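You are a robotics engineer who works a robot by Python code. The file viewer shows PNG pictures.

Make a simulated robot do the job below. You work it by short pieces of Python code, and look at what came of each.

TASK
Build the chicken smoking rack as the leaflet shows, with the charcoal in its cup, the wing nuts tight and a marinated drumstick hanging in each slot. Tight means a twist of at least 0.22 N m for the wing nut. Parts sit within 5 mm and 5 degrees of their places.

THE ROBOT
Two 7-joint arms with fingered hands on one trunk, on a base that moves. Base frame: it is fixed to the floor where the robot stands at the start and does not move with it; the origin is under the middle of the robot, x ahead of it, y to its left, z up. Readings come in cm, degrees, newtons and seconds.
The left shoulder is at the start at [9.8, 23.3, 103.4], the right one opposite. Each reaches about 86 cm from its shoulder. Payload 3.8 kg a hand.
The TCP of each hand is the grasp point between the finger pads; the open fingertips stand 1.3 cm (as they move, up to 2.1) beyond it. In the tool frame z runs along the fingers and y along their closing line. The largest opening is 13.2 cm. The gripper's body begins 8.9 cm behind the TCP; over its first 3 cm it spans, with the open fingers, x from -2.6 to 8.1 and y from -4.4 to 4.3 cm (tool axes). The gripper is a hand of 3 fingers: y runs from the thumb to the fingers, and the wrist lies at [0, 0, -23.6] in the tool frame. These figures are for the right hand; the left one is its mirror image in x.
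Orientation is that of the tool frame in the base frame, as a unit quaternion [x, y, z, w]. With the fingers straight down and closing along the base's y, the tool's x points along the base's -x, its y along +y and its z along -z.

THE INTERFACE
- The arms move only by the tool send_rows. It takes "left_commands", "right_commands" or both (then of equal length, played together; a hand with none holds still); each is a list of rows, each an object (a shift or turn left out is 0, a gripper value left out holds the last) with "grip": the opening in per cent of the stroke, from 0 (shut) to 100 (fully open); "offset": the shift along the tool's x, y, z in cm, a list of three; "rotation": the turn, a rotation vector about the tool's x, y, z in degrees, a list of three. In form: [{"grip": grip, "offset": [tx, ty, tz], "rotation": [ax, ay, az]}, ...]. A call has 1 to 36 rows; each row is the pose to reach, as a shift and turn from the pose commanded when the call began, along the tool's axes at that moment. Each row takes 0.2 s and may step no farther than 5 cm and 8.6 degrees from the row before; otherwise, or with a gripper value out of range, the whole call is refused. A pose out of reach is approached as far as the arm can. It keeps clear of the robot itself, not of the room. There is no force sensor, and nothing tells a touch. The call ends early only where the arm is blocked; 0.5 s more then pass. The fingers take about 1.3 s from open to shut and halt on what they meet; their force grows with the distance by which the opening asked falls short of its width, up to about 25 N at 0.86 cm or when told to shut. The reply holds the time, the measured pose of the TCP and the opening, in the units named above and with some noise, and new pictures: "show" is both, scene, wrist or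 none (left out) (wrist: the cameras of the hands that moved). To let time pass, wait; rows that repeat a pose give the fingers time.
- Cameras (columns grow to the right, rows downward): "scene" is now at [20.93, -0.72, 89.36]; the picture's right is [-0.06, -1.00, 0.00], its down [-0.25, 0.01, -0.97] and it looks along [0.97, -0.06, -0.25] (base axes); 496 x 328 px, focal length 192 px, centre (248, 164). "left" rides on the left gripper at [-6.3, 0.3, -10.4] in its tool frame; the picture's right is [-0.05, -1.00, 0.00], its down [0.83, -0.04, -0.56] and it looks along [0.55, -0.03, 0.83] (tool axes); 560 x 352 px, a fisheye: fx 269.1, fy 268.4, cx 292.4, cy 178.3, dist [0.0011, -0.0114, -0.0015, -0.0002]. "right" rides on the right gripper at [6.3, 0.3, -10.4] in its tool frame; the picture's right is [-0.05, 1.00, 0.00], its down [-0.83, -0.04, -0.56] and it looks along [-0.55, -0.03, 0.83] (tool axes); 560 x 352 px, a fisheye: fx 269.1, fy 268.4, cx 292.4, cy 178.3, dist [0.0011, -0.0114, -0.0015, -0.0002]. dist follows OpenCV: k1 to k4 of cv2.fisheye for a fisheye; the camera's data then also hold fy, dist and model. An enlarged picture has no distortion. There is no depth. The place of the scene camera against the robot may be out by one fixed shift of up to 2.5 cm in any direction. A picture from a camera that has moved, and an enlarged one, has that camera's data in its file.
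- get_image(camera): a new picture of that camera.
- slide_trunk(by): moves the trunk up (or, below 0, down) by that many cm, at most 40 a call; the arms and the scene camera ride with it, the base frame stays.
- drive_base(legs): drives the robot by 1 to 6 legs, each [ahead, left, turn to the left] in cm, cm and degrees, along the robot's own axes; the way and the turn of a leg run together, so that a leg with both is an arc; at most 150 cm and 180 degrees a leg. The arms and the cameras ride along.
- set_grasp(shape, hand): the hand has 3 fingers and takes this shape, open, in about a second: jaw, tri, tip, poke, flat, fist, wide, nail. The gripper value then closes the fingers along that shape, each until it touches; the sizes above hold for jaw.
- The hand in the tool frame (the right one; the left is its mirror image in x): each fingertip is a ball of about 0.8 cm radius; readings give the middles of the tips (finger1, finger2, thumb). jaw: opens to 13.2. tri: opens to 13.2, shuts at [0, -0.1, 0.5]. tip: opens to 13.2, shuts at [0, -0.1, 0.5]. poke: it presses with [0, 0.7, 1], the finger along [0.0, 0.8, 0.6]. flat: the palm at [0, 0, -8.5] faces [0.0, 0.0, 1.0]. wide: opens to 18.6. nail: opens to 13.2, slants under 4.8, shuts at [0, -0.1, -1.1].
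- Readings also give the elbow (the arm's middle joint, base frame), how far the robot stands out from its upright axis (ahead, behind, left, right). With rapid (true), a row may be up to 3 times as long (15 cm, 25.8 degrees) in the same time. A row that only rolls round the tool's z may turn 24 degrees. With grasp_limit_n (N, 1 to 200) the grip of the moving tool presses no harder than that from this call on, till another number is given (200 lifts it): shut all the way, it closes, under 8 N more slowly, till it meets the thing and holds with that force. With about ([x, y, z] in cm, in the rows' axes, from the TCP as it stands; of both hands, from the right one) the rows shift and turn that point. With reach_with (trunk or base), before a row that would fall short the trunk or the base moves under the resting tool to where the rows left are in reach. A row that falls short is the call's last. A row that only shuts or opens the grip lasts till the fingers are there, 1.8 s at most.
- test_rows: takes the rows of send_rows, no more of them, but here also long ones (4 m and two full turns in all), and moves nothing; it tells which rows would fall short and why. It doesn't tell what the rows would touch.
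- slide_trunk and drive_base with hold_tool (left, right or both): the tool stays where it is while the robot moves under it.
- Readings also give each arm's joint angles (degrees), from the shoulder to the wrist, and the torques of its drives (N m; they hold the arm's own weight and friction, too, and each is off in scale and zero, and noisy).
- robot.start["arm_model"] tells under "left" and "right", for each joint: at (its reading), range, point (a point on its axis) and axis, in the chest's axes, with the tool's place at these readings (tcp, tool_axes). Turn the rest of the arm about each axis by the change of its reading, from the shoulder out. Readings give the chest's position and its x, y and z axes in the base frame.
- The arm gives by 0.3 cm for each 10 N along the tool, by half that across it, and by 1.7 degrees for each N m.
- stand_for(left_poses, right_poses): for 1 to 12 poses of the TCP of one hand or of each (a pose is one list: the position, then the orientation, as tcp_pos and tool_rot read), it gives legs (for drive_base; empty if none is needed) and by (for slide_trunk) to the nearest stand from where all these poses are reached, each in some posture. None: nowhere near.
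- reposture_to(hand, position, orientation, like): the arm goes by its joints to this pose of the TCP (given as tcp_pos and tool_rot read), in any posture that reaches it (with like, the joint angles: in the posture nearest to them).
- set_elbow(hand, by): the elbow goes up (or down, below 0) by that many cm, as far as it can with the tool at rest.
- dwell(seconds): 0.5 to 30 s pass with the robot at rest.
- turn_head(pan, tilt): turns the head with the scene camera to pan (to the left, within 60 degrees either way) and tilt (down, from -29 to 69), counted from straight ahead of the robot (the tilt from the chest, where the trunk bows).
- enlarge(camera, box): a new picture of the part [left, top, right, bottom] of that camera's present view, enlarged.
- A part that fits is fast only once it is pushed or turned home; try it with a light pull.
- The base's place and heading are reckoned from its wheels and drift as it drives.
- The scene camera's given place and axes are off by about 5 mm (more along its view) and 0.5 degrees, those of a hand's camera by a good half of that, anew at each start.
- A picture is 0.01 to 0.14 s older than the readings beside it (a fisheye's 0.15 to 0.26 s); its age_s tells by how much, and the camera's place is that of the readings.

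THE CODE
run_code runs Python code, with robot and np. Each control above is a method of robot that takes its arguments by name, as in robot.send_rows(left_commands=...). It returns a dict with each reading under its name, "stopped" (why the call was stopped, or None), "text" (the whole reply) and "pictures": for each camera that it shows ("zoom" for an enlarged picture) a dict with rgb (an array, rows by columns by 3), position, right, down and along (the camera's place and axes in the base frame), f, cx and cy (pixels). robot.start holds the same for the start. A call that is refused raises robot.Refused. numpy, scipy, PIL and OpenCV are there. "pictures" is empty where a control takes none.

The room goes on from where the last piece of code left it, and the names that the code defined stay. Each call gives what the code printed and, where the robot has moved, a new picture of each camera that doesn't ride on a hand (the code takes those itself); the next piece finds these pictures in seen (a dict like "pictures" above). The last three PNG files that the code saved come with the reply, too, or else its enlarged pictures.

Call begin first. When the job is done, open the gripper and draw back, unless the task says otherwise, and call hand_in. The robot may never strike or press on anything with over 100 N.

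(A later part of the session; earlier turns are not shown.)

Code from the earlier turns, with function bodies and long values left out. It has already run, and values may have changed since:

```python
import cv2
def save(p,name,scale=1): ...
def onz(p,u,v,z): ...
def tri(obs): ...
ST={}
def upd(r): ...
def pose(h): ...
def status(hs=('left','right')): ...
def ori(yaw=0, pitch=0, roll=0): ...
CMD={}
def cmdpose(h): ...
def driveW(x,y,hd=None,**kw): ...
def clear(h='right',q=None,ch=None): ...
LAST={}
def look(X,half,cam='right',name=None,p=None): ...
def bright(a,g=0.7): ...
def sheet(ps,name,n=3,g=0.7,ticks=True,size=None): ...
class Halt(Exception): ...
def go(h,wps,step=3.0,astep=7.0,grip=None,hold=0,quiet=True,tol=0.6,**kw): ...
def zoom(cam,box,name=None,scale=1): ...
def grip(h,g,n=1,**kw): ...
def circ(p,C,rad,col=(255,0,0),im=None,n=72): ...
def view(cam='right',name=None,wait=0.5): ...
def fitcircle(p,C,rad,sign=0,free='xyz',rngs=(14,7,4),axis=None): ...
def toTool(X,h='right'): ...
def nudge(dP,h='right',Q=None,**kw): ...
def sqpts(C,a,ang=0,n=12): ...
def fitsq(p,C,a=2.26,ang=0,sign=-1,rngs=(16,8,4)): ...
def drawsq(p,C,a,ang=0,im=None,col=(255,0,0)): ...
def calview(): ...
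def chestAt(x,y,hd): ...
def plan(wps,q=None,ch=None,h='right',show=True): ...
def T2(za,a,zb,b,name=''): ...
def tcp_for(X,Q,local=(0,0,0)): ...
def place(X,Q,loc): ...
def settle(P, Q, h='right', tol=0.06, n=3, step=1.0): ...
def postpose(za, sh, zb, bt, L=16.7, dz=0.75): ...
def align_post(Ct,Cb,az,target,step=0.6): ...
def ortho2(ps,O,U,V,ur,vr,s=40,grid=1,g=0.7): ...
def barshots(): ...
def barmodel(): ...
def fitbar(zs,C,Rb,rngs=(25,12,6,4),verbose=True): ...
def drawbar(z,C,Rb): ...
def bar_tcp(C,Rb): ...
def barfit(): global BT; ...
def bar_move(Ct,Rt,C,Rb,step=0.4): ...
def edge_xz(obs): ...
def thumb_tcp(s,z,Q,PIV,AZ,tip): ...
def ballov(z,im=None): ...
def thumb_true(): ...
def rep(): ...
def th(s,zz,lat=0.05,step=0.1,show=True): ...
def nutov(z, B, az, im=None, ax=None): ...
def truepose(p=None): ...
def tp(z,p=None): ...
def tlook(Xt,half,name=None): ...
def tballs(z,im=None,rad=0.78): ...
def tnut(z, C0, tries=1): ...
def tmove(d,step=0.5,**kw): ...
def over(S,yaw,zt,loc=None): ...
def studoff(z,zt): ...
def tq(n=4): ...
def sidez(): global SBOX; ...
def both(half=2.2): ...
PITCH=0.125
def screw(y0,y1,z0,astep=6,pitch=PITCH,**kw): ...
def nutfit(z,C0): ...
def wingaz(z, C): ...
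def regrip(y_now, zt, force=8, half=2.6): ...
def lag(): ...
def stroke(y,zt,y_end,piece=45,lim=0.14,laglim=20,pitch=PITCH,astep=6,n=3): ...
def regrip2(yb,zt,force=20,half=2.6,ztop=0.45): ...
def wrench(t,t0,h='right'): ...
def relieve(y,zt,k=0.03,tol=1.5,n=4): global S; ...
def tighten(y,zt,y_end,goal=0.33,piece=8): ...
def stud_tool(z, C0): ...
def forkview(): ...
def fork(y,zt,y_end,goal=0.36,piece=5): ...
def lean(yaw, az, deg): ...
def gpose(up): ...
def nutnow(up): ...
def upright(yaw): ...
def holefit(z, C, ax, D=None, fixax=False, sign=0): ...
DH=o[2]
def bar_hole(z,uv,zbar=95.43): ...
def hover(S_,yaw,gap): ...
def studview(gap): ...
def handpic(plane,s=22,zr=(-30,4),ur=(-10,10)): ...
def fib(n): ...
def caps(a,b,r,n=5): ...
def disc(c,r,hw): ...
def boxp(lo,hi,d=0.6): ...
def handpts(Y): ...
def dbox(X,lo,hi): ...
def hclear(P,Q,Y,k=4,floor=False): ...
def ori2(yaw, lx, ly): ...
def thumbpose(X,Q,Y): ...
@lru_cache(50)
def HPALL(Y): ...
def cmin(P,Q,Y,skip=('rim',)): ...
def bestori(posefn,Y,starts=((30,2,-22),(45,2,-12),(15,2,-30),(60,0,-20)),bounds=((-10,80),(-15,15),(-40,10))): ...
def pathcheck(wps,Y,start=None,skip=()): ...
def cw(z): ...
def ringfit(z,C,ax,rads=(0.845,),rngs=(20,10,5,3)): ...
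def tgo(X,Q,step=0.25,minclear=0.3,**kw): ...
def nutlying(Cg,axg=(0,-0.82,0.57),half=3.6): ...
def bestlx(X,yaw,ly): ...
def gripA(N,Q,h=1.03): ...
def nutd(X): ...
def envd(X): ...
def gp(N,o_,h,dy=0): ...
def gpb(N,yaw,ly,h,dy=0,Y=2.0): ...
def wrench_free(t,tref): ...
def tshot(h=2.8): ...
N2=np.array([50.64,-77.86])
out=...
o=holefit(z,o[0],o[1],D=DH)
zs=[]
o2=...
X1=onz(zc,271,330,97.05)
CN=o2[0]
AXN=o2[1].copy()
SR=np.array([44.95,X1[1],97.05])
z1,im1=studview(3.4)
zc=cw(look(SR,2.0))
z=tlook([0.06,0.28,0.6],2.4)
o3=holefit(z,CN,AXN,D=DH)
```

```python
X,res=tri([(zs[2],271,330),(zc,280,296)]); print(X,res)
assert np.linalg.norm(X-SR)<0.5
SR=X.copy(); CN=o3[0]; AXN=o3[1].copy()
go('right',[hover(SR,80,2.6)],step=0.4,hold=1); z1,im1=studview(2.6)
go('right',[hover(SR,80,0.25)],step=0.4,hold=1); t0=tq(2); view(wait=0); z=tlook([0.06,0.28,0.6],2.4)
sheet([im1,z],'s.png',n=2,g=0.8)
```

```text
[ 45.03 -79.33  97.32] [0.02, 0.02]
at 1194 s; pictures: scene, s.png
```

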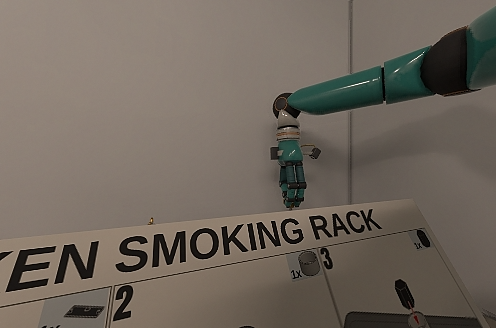

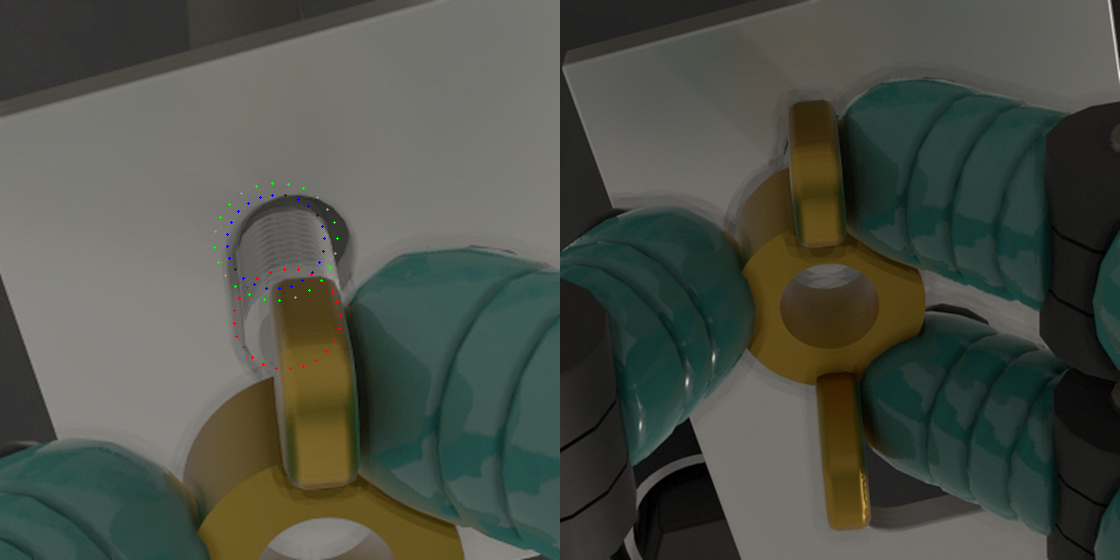

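```python
zs=[]
for g_ in (-0.1,-0.4,-0.7,-1.0,-1.15,-1.27,-1.38,-1.48,-1.58):
    go('right',[hover(SR,80,g_)],step=0.1,hold=1); f=wrench(tq(2),t0); print(g_,f)
    if g_ in(-0.4,-1.0) or f[2]<-1.8: view(wait=0); zs.append(tlook([0.06,0.28,0.6],2.4))
    if f[2]<-1.8 or np.hypot(f[0],f[1])>3: break
view(wait=0); zs.append(tlook([0.06,0.28,0.6],2.4))
sheet(zs,'s.png',n=len(zs),g=0.7,size=480)
```

```text
-0.1 [-0.02 -0.1   0.34  0.03]
-0.4 [ 0.22 -0.04  0.35 -0.01]
-0.7 [ 0.06 -0.14  0.22  0.03]
-1.0 [ 0.14 -0.07  0.27  0.  ]
-1.15 [ 0.13 -0.1  -0.31  0.02]
-1.27 [ 0.07 -0.03 -1.81 -0.01]
at 1205 s; pictures: scene, s.png
```

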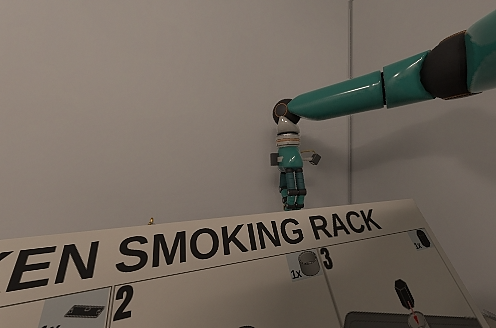

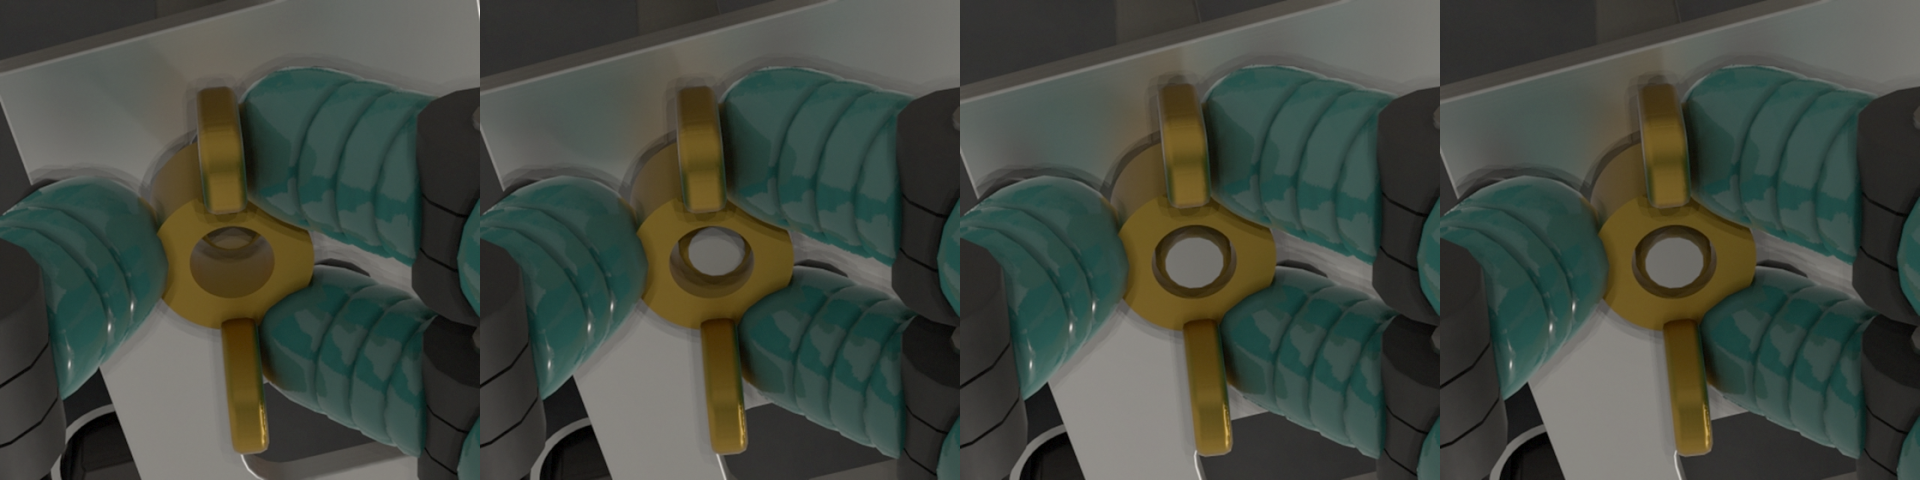

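```python
zs=[]; y=80; g_=-1.27
for y1 in (20,-40,-100,-160,-212):
    ys=np.linspace(y,y1,11)[1:]; go('right',[hover(SR,yy,g_+(yy-y)/360*PITCH) for yy in ys],astep=6.6,hold=1); g_+=(y1-y)/360*PITCH; y=y1
    t=tq(2); f=wrench(t,t0); print(y,t,f,ST['right_joint angles'])
    if y in(-40,-212): view(wait=0); zs.append(tlook([0.06,0.28,0.6],2.4))
    if np.hypot(f[0],f[1])>3.5 or abs(f[2])>7 or abs(t[6])>0.15: break
sheet(zs,'s.png',n=2,g=0.7)
```

```text
20 [11.73  7.86  5.77 -1.34 -0.04  0.05 -0.  ] [ 0.64  0.25 -0.66  0.02] [77.7, 90.5, -71.9, 79.5, 105.2, -84.2, -78.2]
-40 [10.43  7.95  5.56 -1.99 -0.53 -0.14  0.05] [ 1.24 -1.78 -2.11 -0.04] [80.9, 94.8, -75.8, 85.6, 105.2, -78.8, -16.2]
-100 [ 9.84  9.08  5.02 -2.47 -0.73 -0.48  0.06] [ 0.89 -3.48 -2.13 -0.04] [80.8, 95.1, -75.1, 89.3, 100.7, -78.6, 48.1]
at 1215 s; pictures: scene, s.png
```

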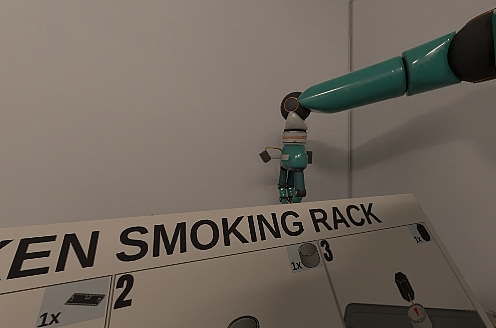

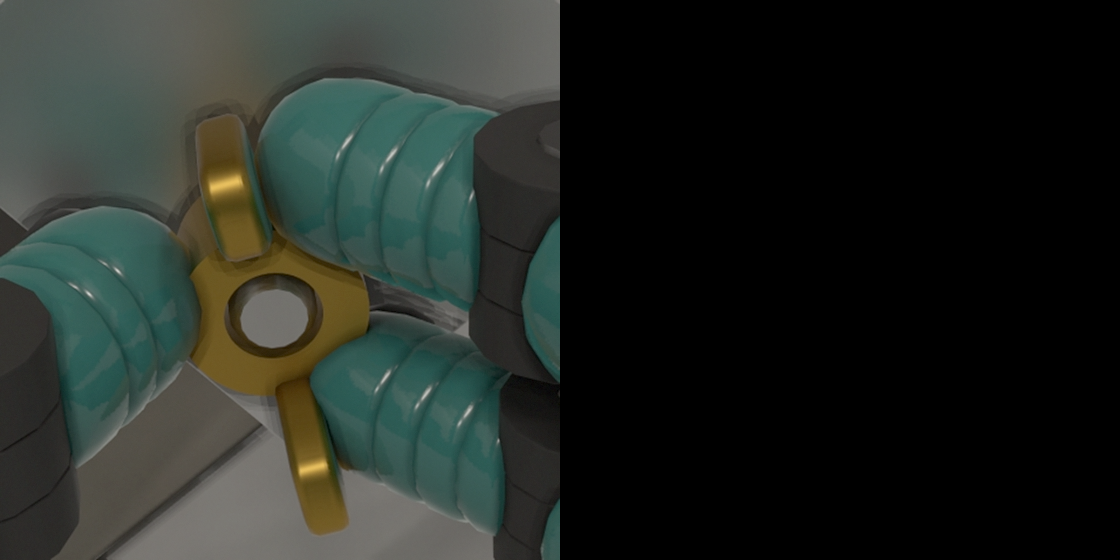

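```python
grip('right',38)
S=SR.copy(); HZ=97.29; NT=np.array([-0.04,0.22,0.3])
def regrip3(yb,force=8,ztool=0.40):
    global S,t0
    zt=HZ+ztool; Pc,Qc=cmdpose('right'); y_now=np.degrees(np.arctan2(*Qc.apply([0,1,0])[1::-1]))-90
    while y_now>yb+1: y_now-=360
    go('right',[(np.array([S[0],S[1],zt+0.05]),ori(y_now))],step=0.2,astep=2)
    go('right',[(np.array([S[0],S[1],zt+0.05]),ori(y)) for y in np.linspace(y_now,yb,6)[1:]],astep=8.3,hold=1)
    view(); z=tlook([0.06,0.1,0.6],2.6); C,r,e=fitcircle(z,[0.06,0.05,ztool+0.05],0.84,free='xyr',rngs=(25,12,6,3)); az,sc=wingaz(z,C)
    print('nut in tool',C,'r',round(r,3),round(e,2),'wings',round(az,1),round(sc,2))
    if e>0.7 or sc<0.6 or abs(r-0.84)>0.04 or abs(az)>25 or np.hypot(C[0]-0.06,C[1]-0.05)>0.35: save(circ(z,C,r),'err.png'); raise Halt('nut not as expected')
    S=S+ori(yb).apply([C[0]-0.06,C[1]-0.05,0]); yb=yb-az
    go('right',[over(S,yb,zt)],step=0.2,hold=1); t0=tq(3)
    grip('right',0,grasp_limit_n=force)
    return yb,zt
def run(y,zt,y_end,piece=38,lim=0.11):
    global HZ
    while y>y_end+0.1:
        y1=max(y-piece,y_end); z0=zt; zt=screw(y,y1,zt); HZ+=zt-z0; y=y1
        t,f=relieve(y,zt,tol=1.8,n=3); print(round(y),'tq7',round(t[6],3),'F',f[:3],'S',S[:2],ST['right_grip_width'])
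        if t[6]>lim or np.linalg.norm(f[:3])>7: return y,zt,True
    return y,zt,False
y,zt=regrip3(-90)
print(y,zt,S,wrench(tq(2),t0))
y,zt,hit=run(y,zt,-215)
view(wait=0); save(bright(tlook([0.06,0.28,0.6],2.4)['rgb'],0.7),'s.png'); status(['right'])
```

```text
nut in tool [ 0.1  -0.08  0.45] r 0.835 0.27 wings -1.7 0.77
-88.28432151563358 97.69000000000001 [ 44.9  -79.29  97.32] [ 0.16 -0.02  0.26  0.  ]
-126 tq7 0.007 F [-0.16 -0.61 -0.07] S [ 44.9  -79.29] 0.77
-164 tq7 0.02 F [-0.03 -0.77 -0.63] S [ 44.9  -79.29] 0.81
-202 tq7 -0.003 F [-0.69  0.03 -0.14] S [ 44.9  -79.29] 0.81
-215 tq7 0.05 F [-0.73 -0.07 -0.51] S [ 44.9  -79.29] 0.81
t 1236.9 base [-18.04 -52.9 ] 25.5 chest [-18.51 -53.29 117.35] trunk [-46.8, 1.4]
right [ 45.2  -78.98  97.61] x [ 0.82 -0.58 -0.  ] y [-0.58 -0.82  0.  ] z [-0.  0. -1.] w 0.81 jaw
   q [84.4, 91.8, -78.9, 83.7, 103.2, -82.5, 160.5] elbow [ 19.66 -93.89 124.59] tq [11.38, 6.3, 5.24, -1.19, 0.03, -0.19, 0.06]
at 1237 s; pictures: scene, s.png
```

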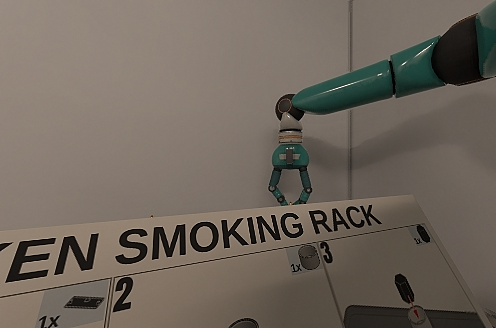

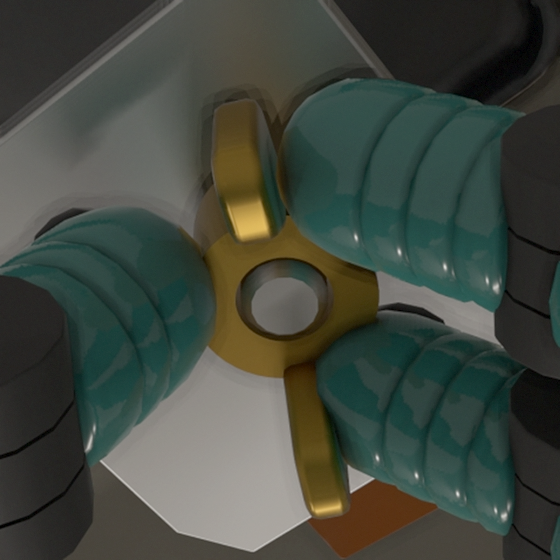

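```python
zs=[]
for k in range(5):
    grip('right',38)
    y,zt=regrip3(y+188)
    y,zt,hit=run(y,zt,-215,piece=48)
    view(wait=0); zs.append(tlook([0.06,0.28,0.6],2.4)); print('stroke',k,'HZ',round(HZ,2),clear().round(1),pose('right')[0])
    if hit: break
sheet(zs,'s.png',n=len(zs),g=0.7,size=380); status(['right'])
```

```text
nut in tool [0.06 0.05 0.45] r 0.834 0.2 wings 1.0 0.83
-76 tq7 0.013 F [ 0.27 -0.84 -1.18] S [ 44.9  -79.28] 0.79
-124 tq7 0.047 F [ 0.15 -0.63 -1.95] S [ 44.9  -79.28] 0.93
-172 tq7 0.047 F [-0.33 -0.2  -0.3 ] S [ 44.9  -79.28] 0.89
-215 tq7 0.007 F [-0.62  0.12 -0.69] S [ 44.9  -79.28] 0.88
stroke 0 HZ 97.18 [15.5 19.3 22.4 29.5] [ 45.12 -79.19  97.58]
nut in tool [0.03 0.03 0.45] r 0.836 0.25 wings 1.5 0.87
-76 tq7 0.013 F [ 0.68 -0.54  0.25] S [ 44.92 -79.31] 0.75
-124 tq7 0.023 F [ 0.46 -1.12 -0.34] S [ 44.92 -79.31] 0.7
-172 tq7 0.043 F [-0.03 -1.21 -0.19] S [ 44.92 -79.23] 0.65
-215 tq7 0.007 F [-0.64  0.15 -2.02] S [ 44.92 -79.23] 0.72
stroke 1 HZ 97.12 [15.8 19.3 22.3 29.4] [ 45.06 -79.12  97.56]
nut in tool [ 0.07 -0.05  0.45] r 0.832 0.21 wings 1.5 0.83
-76 tq7 0.03 F [-0.04 -0.78  0.26] S [ 44.86 -79.32] 0.87
-124 tq7 0.007 F [-0.05 -1.41  0.14] S [ 44.87 -79.24] 0.88
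-172 tq7 0.043 F [-0.34 -0.09 -2.87] S [ 44.87 -79.24] 0.83
-215 tq7 0.027 F [-0.58  0.18 -2.88] S [ 44.87 -79.24] 0.83
stroke 2 HZ 97.05 [15.7 19.2 22.2 29.3] [ 45.06 -78.99  97.43]
nut in tool [0.02 0.11 0.45] r 0.838 0.19 wings -0.5 0.83
-74 tq7 0.01 F [-0.39 -0.09  0.15] S [ 44.93 -79.21] 0.94
-122 tq7 0.013 F [ 0.18  0.8  -4.54] S [ 44.93 -79.21] 0.95
-170 tq7 0.023 F [ 0.19  1.21 -4.5 ] S [ 44.93 -79.21] 1.01
-215 tq7 0.063 F [-0.16  1.3  -4.85] S [ 44.93 -79.21] 0.9
stroke 3 HZ 96.99 [15.9 19.3 22.4 29.5] [ 45.06 -79.    97.51]
nut in tool [0.15 0.11 0.45] r 0.835 0.22 wings 3.0 0.83
-78 tq7 0.027 F [-0.21  0.36  0.2 ] S [ 44.88 -79.11] 0.62
-126 tq7 0.007 F [-0.49  0.21  0.41] S [ 44.88 -79.11] 0.62
-174 tq7 0.027 F [-0.34  0.31 -0.05] S [ 44.88 -79.11] 0.68
-215 tq7 0.027 F [-0.38  1.49  0.22] S [ 44.88 -79.11] 0.69
stroke 4 HZ 96.92 [15.6 19.2 22.3 29.4] [ 45.04 -78.99  97.26]
t 1374.2 base [-18.04 -52.9 ] 25.5 chest [-18.36 -53.26 117.22] trunk [-46.8, 1.4]
right [ 45.04 -78.99  97.26] x [ 0.82 -0.57  0.  ] y [-0.57 -0.82  0.  ] z [ 0. -0. -1.] w 0.69 jaw
   q [85.3, 92.4, -79.6, 84.7, 103.0, -81.9, 161.0] elbow [ 19.53 -93.97 124.53] tq [11.46, 6.15, 5.68, -1.14, 0.2, -0.05, 0.02]
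at 1374 s; pictures: scene, s.png
```

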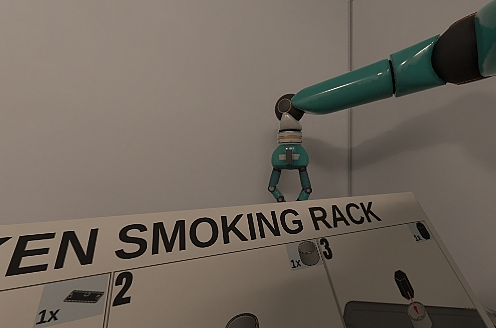

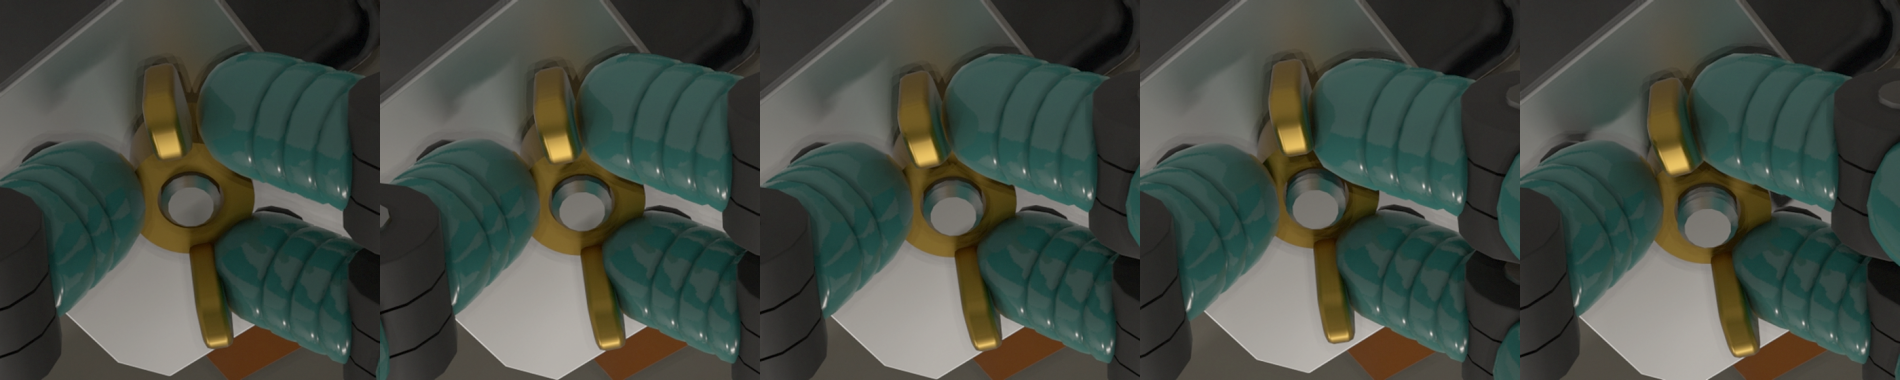

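```python
zs=[]
for k in range(3):
    grip('right',38)
    y,zt=regrip3(y+188,force=14,ztool=0.45)
    y,zt,hit=run(y,zt,-215,piece=24,lim=0.105)
    view(wait=0); zs.append(tlook([0.06,0.28,0.6],2.4)); print('stroke',k,'HZ',round(HZ,2),pose('right')[0])
    if hit: break
sheet(zs,'s.png',n=len(zs),g=0.7,size=480)
```

```text
nut in tool [0.07 0.03 0.5 ] r 0.837 0.29 wings -2.0 0.83
-49 tq7 0.02 F [-0.12  0.37 -0.34] S [ 44.86 -79.12] 0.74
-73 tq7 0.04 F [ 0.1   0.38 -0.4 ] S [ 44.86 -79.12] 0.75
-97 tq7 -0.007 F [ 0.03  0.07 -0.09] S [ 44.86 -79.12] 0.75
-121 tq7 0.02 F [-0.79 -0.53 -2.43] S [ 44.86 -79.12] 0.62
-145 tq7 0.03 F [-0.44 -0.39 -2.76] S [ 44.86 -79.12] 0.67
-169 tq7 0.02 F [-0.77  0.11 -2.84] S [ 44.86 -79.12] 0.63
-193 tq7 0.037 F [-0.91 -0.01 -3.36] S [ 44.86 -79.12] 0.63
-215 tq7 0.053 F [-1.05  0.22 -2.56] S [ 44.86 -79.12] 0.67
stroke 0 HZ 96.86 [ 44.98 -78.98  97.3 ]
nut in tool [-0.04  0.05  0.5 ] r 0.839 0.25 wings 1.0 0.83
right at [ 44.98 -79.2   97.08] err [ 0.17  0.15 -0.23] ang [ 0.15  0.18 -0.03] w 4.99
-52 tq7 0.027 F [-0.03  0.19  2.52] S [ 44.94 -79.17] 0.76
-76 tq7 0.03 F [ 0.23 -0.18  2.8 ] S [ 44.94 -79.17] 0.75
-100 tq7 0.043 F [ 0.16  0.8  -3.72] S [ 44.94 -79.17] 0.72
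-124 tq7 0.083 F [ 0.08  0.69 -3.54] S [ 44.94 -79.17] 0.62
right at [ 45.12 -78.98  97.54] err [ 0.26 -0.02  0.28] ang [ 0.17  0.32 -0.32] w 0.73
-148 tq7 0.097 F [-0.83  0.18 -4.64] S [ 44.94 -79.17] 0.54
right at [ 44.96 -78.97  97.65] err [ 0.01 -0.02  0.39] ang [ 0.17 -0.19 -0.02] w 0.49
right at [ 45.02 -78.98  97.65] err [0.03 0.03 0.39] ang [ 0.28 -0.23 -0.02] w 0.48
-172 tq7 0.16 F [-0.2   1.36 -5.56] S [ 44.98 -79.24] 0.48
stroke 1 HZ 96.81 [ 45.02 -78.98  97.65]
at 1441 s; pictures: scene, s.png
```

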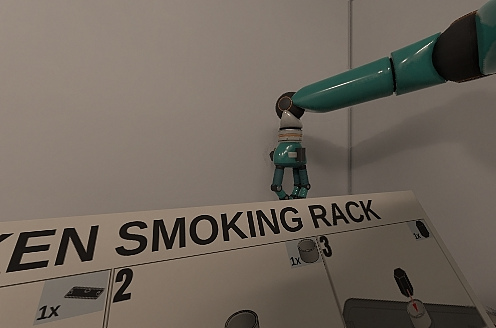

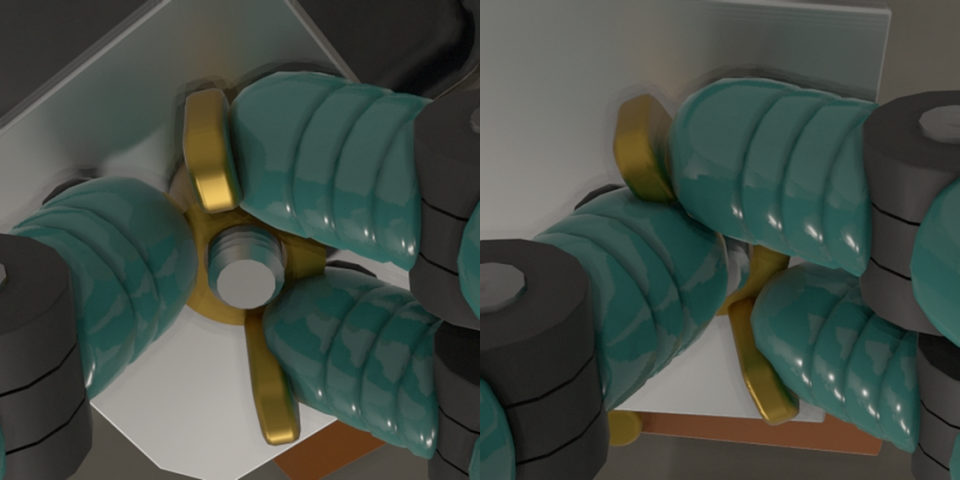

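```python
grip('right',38)
zt=HZ+0.67; NT=np.array([0.6,-0.08,0.3])
go('right',[(np.array([S[0],S[1],zt]),ori(y))],step=0.2,hold=1)
view(); z=tlook([0.06,0.1,0.6],2.8); C,r,e=fitcircle(z,[0.06,0.05,0.67],0.84,free='xyr',rngs=(20,10,5,3)); az,sc=wingaz(z,C); print(C,r,e,az,sc,fitcircle(z,C,0.84,free='xyz',rngs=(4,3)))
zs=[circ(z,C,r)]
assert e<0.7 and sc>0.7 and np.hypot(C[0]-0.06,C[1]-0.05)<0.3
S=S+ori(y).apply([C[0]-0.06,C[1]-0.05,0]); YN=y-az; y0=y; y=YN+112; print(YN,y,S)
go('right',[(np.array([S[0],S[1],zt]),ori(yy)) for yy in np.linspace(y0,y,4)[1:]],astep=8)
go('right',[over(S,y,zt)],step=0.2,hold=1); t0=tq(5); print(t0)
zs.append(forkview())
sheet(zs,'s.png',n=2,g=0.8)
```

```text
[-0.1   0.04  0.67] 0.8436323859257452 0.2424052871342977 -23.0 1.0 (array([-0.07,  0.04,  0.62]), 0.84, 0.24796205855601391)
-149.0 -37.0 [ 44.82 -79.25  97.32]
[11.18  7.25  5.73 -1.17 -0.05 -0.03  0.  ]
hub [ 0.61 -0.03  0.67] 0.84 0.22 wings 111.5 1.0 [[1.21, 3.31, 0.47], [-1.2, 3.33, 0.58], [-0.02, -3.37, 0.43]]
at 1452 s; pictures: scene, s.png
```

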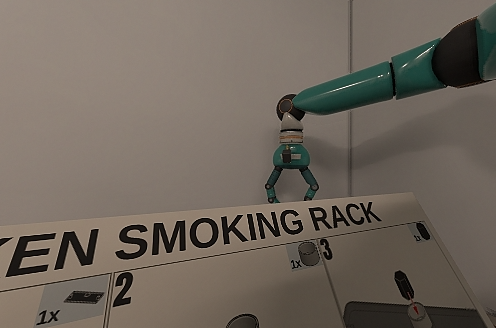

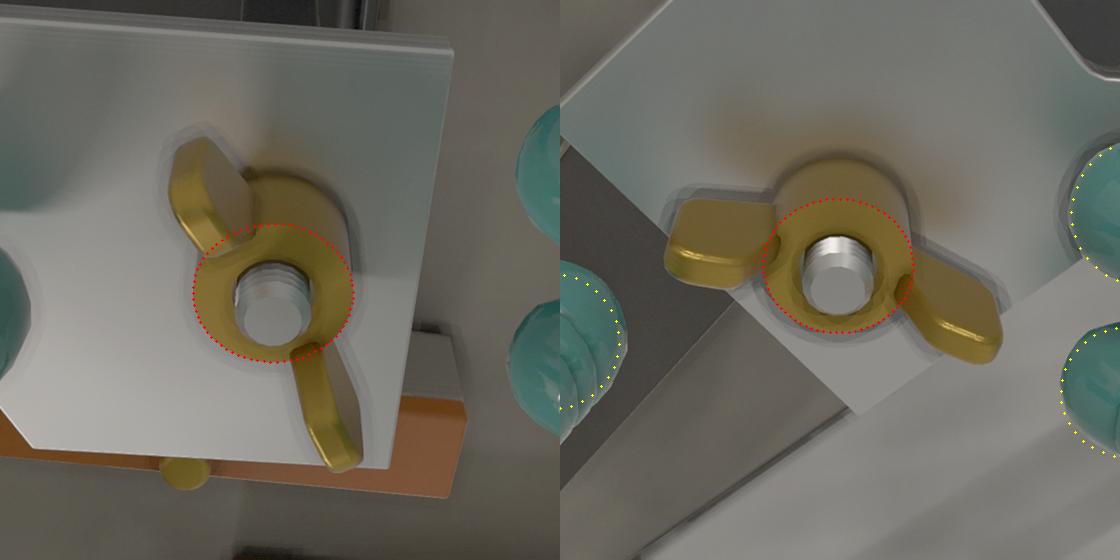

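```python
grip('right',20,grasp_limit_n=200); grip('right',13); print(ST['right_fingertips'],ST['right_grip_width'],wrench(tq(2),t0))
zs=[]
def fork2(y,zt,y_end,goal=0.36,piece=6):
    while y>y_end+0.1:
        y1=max(y-piece,y_end); zt=screw(y,y1,zt,pitch=0.1,astep=2,tol=0.8); y=y1
        t=tq(2); t1=t[6]-t0[6]; t,f=relieve(y,zt,tol=2.0,n=2,k=0.025)
        view(wait=0); z=tlook([0.4,0,0.6],3.0); az,sc=wingaz(z,np.array([0.66,-0.03,0.67]))
        print(round(y),'tq7',round(t1,3),round(t[6]-t0[6],3),'F',f[:3],'w',ST['right_grip_width'],'wings',round(az%180,1),round(sc,2),'nut yaw',round(y-az%180,1))
        if t[6]-t0[6]>goal or np.linalg.norm(f[:3])>7 or az%180<88: break
    zs.append(z); return y,zt
y,zt=fork2(y,zt,y-42,goal=0.36)
sheet(zs,'s.png',n=1,g=0.7)
```

```text
[[1.24, 1.37, 0.43], [-1.2, 1.34, 0.48], [-0.06, -1.34, 0.28]] 1.53 [-0.04  0.66 -1.13 -0.01]
-43 tq7 -0.027 0.018 F [-0.2   0.73  0.27] w 1.74 wings 107.0 0.93 nut yaw -150.0
-49 tq7 0.078 0.088 F [-0.14  1.05 -0.36] w 1.67 wings 105.0 0.83 nut yaw -154.0
-55 tq7 0.183 0.191 F [-0.46  1.36  0.25] w 1.76 wings 104.5 0.8 nut yaw -159.5
-61 tq7 0.223 0.208 F [-0.23  0.74 -0.2 ] w 1.73 wings 104.5 0.77 nut yaw -165.5
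-67 tq7 0.213 0.221 F [ 0.09  0.32 -0.41] w 1.69 wings 103.5 0.8 nut yaw -170.5
-73 tq7 0.248 0.288 F [ 0.11  0.35 -0.16] w 1.82 wings 117.0 0.8 nut yaw -190.0
-79 tq7 0.238 0.241 F [-0.07  0.26 -0.31] w 1.77 wings 118.2 0.77 nut yaw -197.2
at 1481 s; pictures: scene, s.png
```

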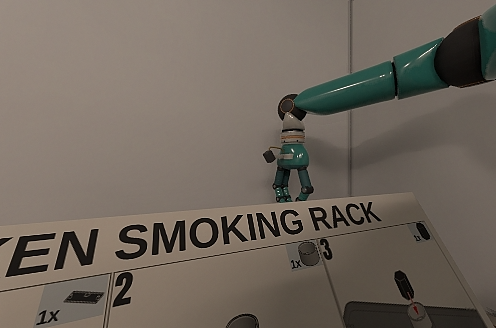

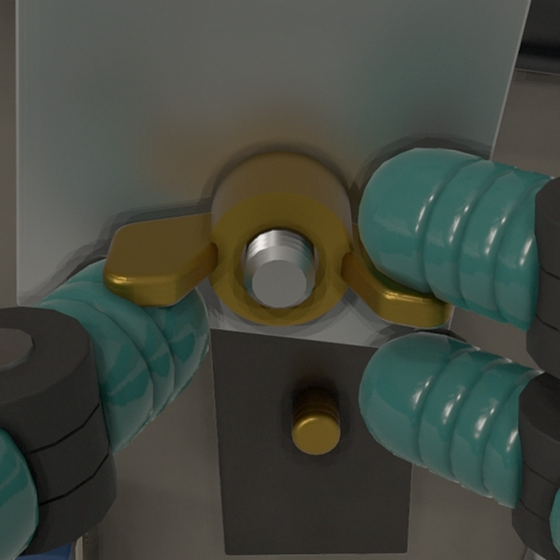

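```python
zs=[]
y,zt=fork2(y,zt,y-48,goal=0.34)
print(tq(6)-t0)
sheet(zs,'s.png',n=1,g=0.7)
```

```text
-85 tq7 0.293 0.325 F [ 0.09  0.46 -0.63] w 1.77 wings 102.0 0.77 nut yaw -187.0
-91 tq7 0.373 0.311 F [-0.04  0.64 -0.02] w 1.69 wings 103.0 0.77 nut yaw -194.0
-97 tq7 0.373 0.385 F [ 0.54  0.08 -0.74] w 1.88 wings 101.5 0.77 nut yaw -198.5
[-0.04  0.01 -0.21 -0.6   0.01  0.05  0.36]
at 1495 s; pictures: scene, s.png
```

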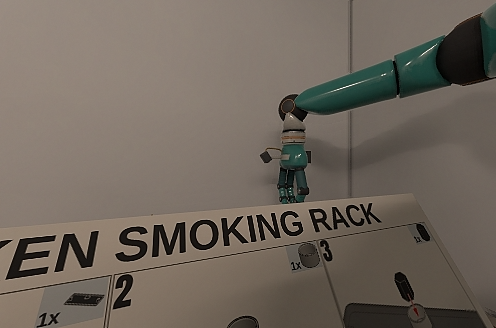

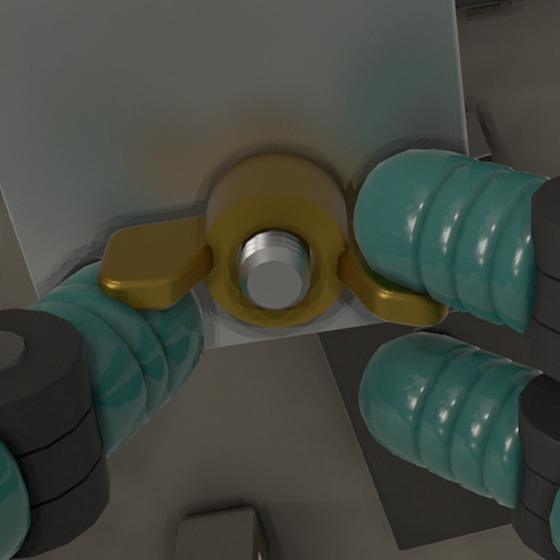

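```python
go('right',[over(S,y+7,zt)],astep=3,hold=1,tol=0.8); y+=7; print(tq(2)-t0)
grip('right',38); zs=[forkview()]; print('yaw',y)
S_R=S.copy()
go('right',[over(S,y,103)],step=1.5); grip('right',90)
go('right',[([43,-72,105],ori(-60)),([42,-64,106],ori(0))],step=2.5,hold=1)
view('right','a0.png'); pA=LAST['right']
zs+=[look([44.9,-79.3,96.5],3),look([44.9,-48.3,96.5],3)]
sheet(zs,'s.png',n=3,g=0.8); status(['right'])
```

```text
[-0.11 -0.66 -0.27 -0.29  0.04 -0.09  0.04]
hub [0.71 0.04 0.67] 0.84 0.26 wings 102.5 1.0 [[1.22, 3.33, 0.48], [-1.25, 3.17, 0.48], [-0.05, -3.49, 0.44]]
yaw -90.0
t 1504.6 base [-18.04 -52.9 ] 25.5 chest [-18.47 -53.35 117.35] trunk [-46.8, 1.4]
right [ 42.09 -63.94 105.98] x [-1.    0.01  0.  ] y [ 0.01  1.   -0.  ] z [-0. -0. -1.] w 11.64 jaw
   q [94.4, 78.3, -69.2, 88.0, 101.4, -97.2, -32.3] elbow [ 23.69 -87.17 125.51] tq [13.49, 5.32, 5.58, -0.97, 0.0, -0.04, 0.01]
at 1505 s; pictures: scene, a0.png, s.png
```

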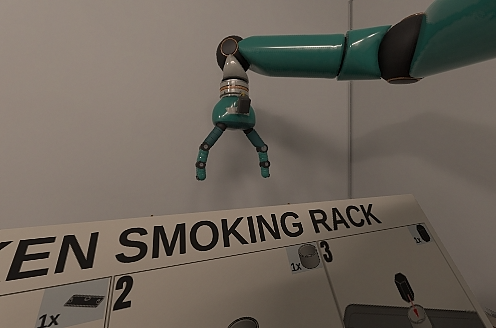

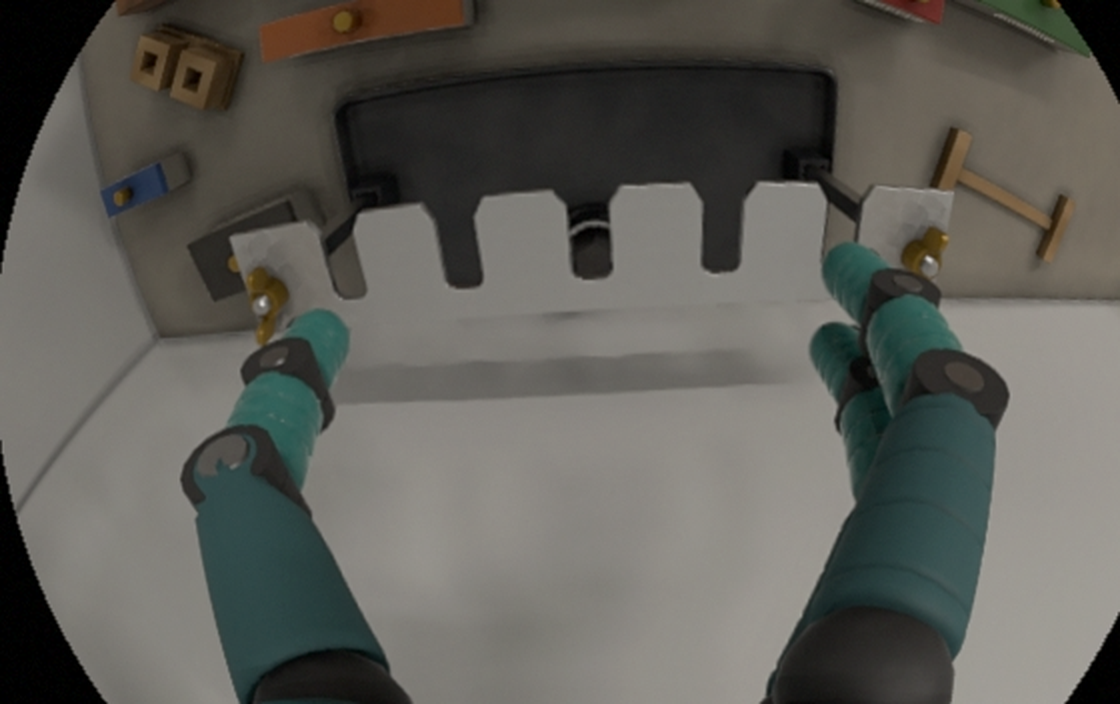

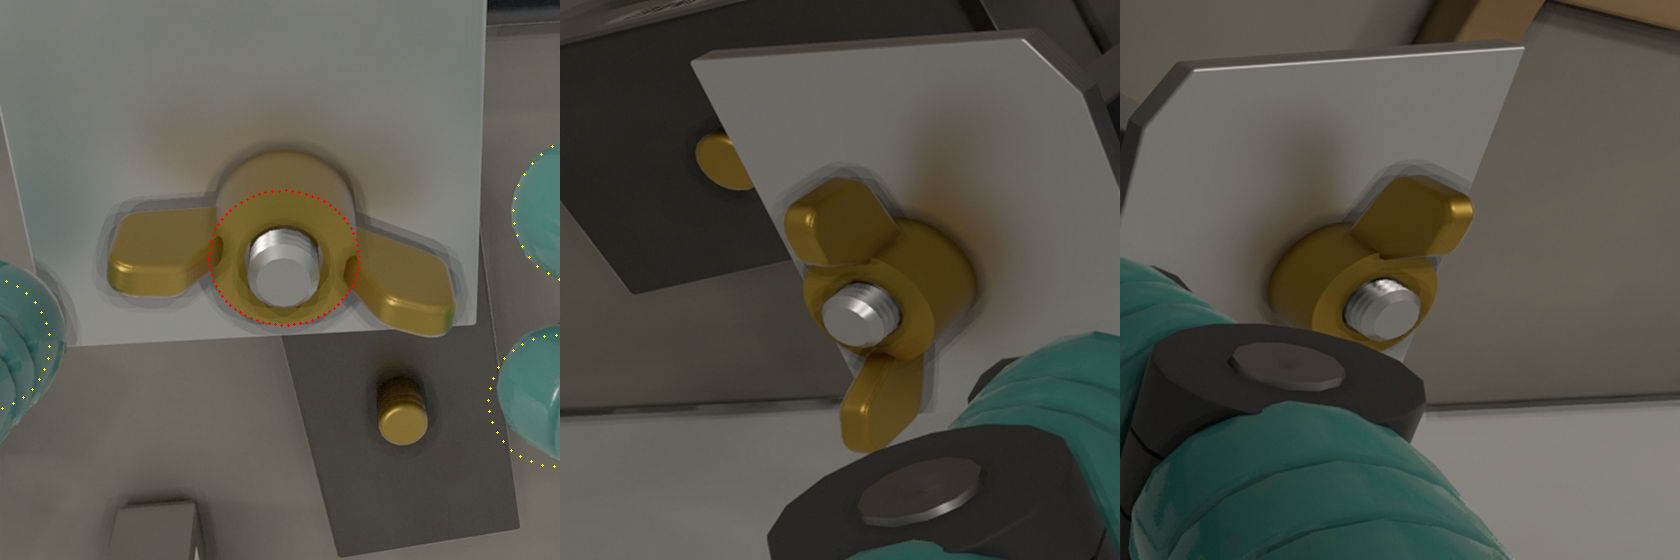

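```python
upd(robot.turn_head(pan=-25,tilt=45)); p=view('scene','a0.png')
upd(robot.turn_head(pan=5,tilt=55)); p=view('scene','a1.png')
```

```text
at 1509 s; pictures: scene, a0.png, a1.png
```

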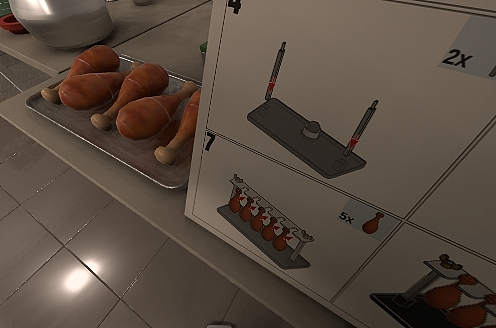

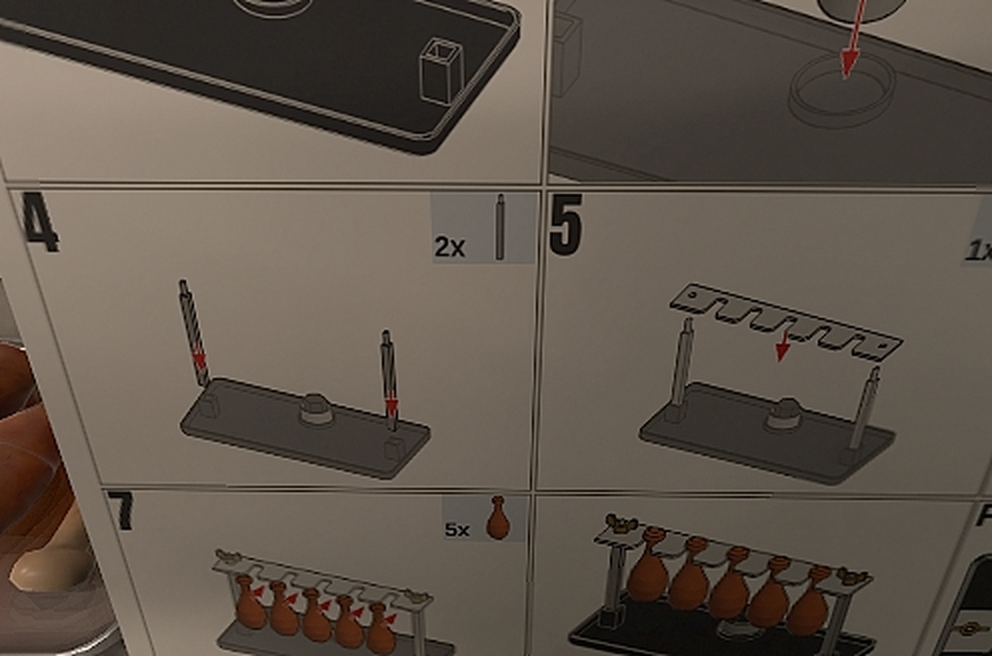

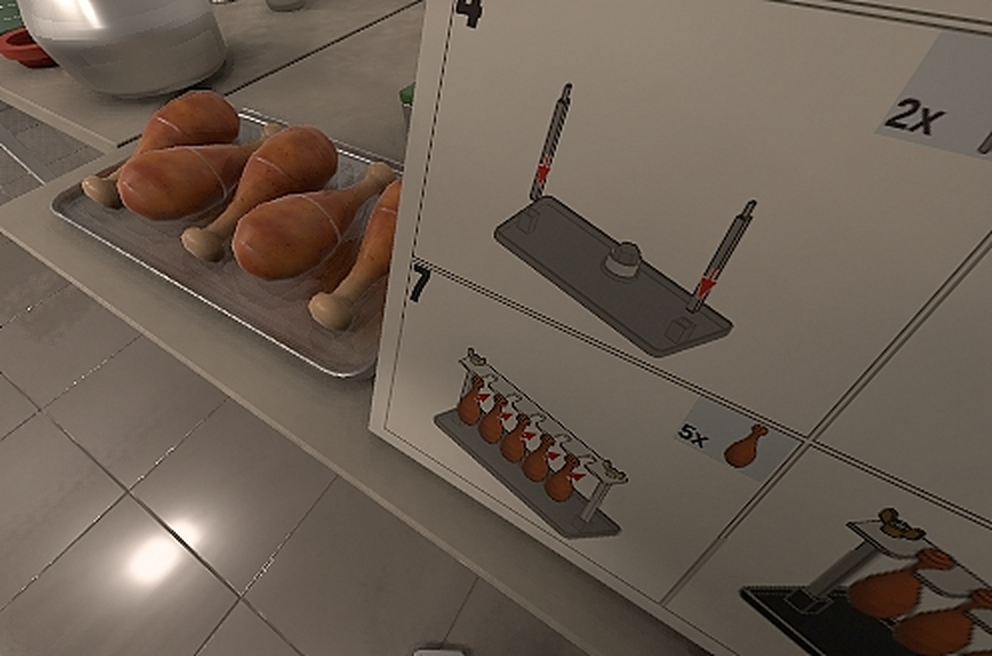

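```python
upd(robot.turn_head(pan=-30,tilt=60)); p=view('scene','a0.png')
print(p['position'])
zs=[zoom('scene',[50,150,230,300]),zoom('scene',[240,140,410,290])]
sheet(zs,'s.png',n=1,g=0.6)
save(np.vstack([cv2.resize(bright(z['rgb'],0.6),None,fx=2,fy=2,interpolation=cv2.INTER_CUBIC)[:, :760] for z in zs]),'s.png')
```

```text
[  0.24 -49.2   98.71]
at 1510 s; pictures: scene, a0.png, s.png
```

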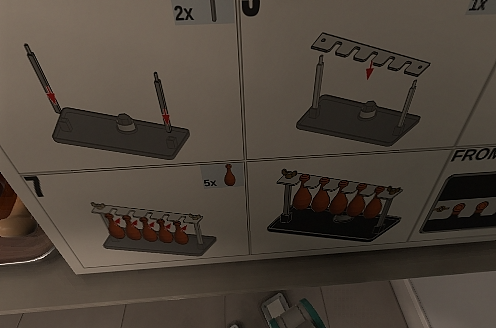

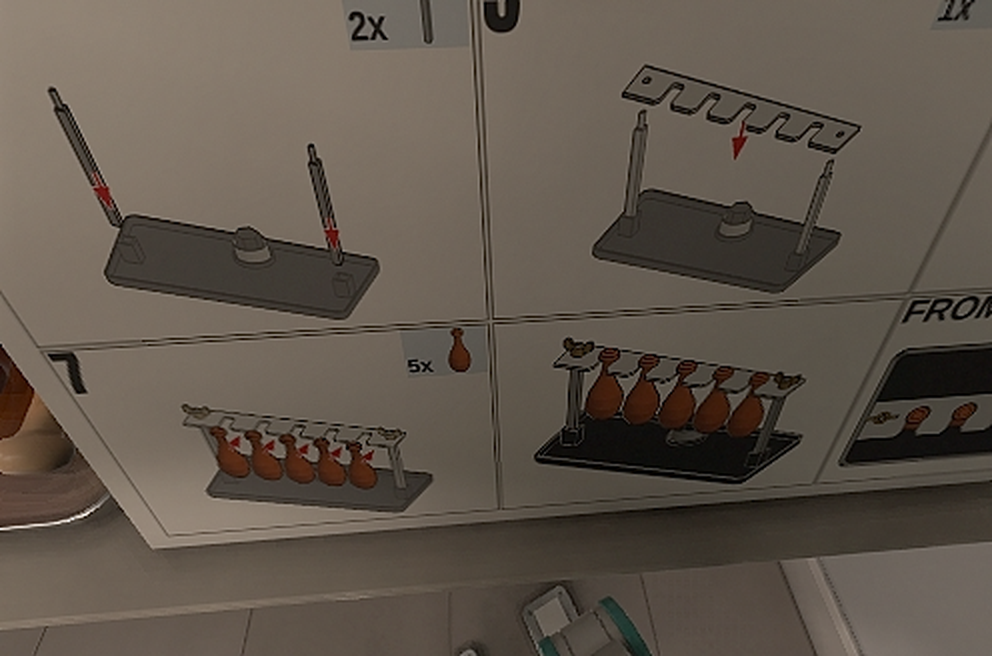

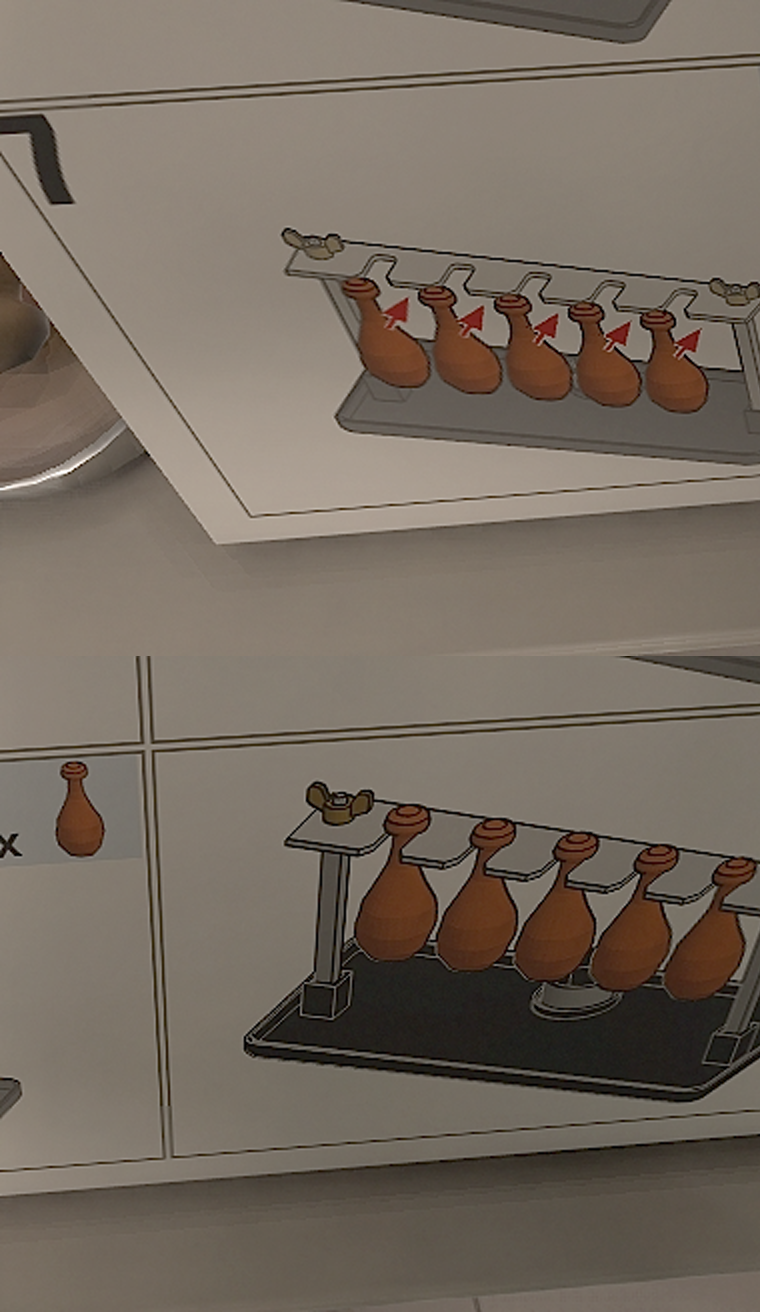

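```python
upd(robot.turn_head(pan=-25,tilt=20))
q=plan([([36,-72,110],ori(0)),([31,-78,112],ori(0))])
go('right',[([36,-72,110],ori(0)),([31,-78,112],ori(0))],step=2.5)
r=driveW(-18.6,-22,34.7); CMD.pop('right',None); status()
upd(robot.turn_head(pan=-30,tilt=45)); view('scene','a0.png'); view('right','a1.png')
```

```text
[ 36 -72 110] q [ 94.  96. -66. 103. 108. -99. -34.] err 0.0 clr [15.5 20.2 14.  16.6] elbow [ 17.5 -94.8 127.8] wrist [ 36.  -72.  133.6]
[ 31 -78 112] q [  95.  111.  -65.  112.  113. -100.  -38.] err 0.0 clr [19.  24.  10.2 16. ] elbow [ 11.  -99.3 129.1] wrist [ 31.  -78.  135.6]
t 1517.7 base [-18.65 -22.88] 34.0 chest [-19.03 -23.52 117.21] trunk [-46.8, 1.3]
left [-29.54  28.06 110.09] x [ 0.49 -0.72  0.5 ] y [-0.83 -0.56 -0.  ] z [ 0.28 -0.41 -0.87] w 13.19 jaw
   q [85.8, 139.3, -82.2, 106.7, -38.2, 94.2, -12.8] elbow [-54.55  14.16 131.01] tq [-1.52, 2.81, 5.8, -2.49, 0.21, 0.07, 0.23]
right [ 33.83 -40.2  111.87] x [-0.99 -0.16  0.  ] y [-0.16  0.99 -0.  ] z [-0. -0. -1.] w 11.64 jaw
   q [91.4, 110.1, -62.1, 111.4, 113.4, -100.7, -38.0] elbow [ 17.4  -64.33 129.11] tq [6.4, 3.56, 4.97, -2.06, 0.07, 0.02, -0.05]
at 1520 s; pictures: scene, a0.png, a1.png
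```

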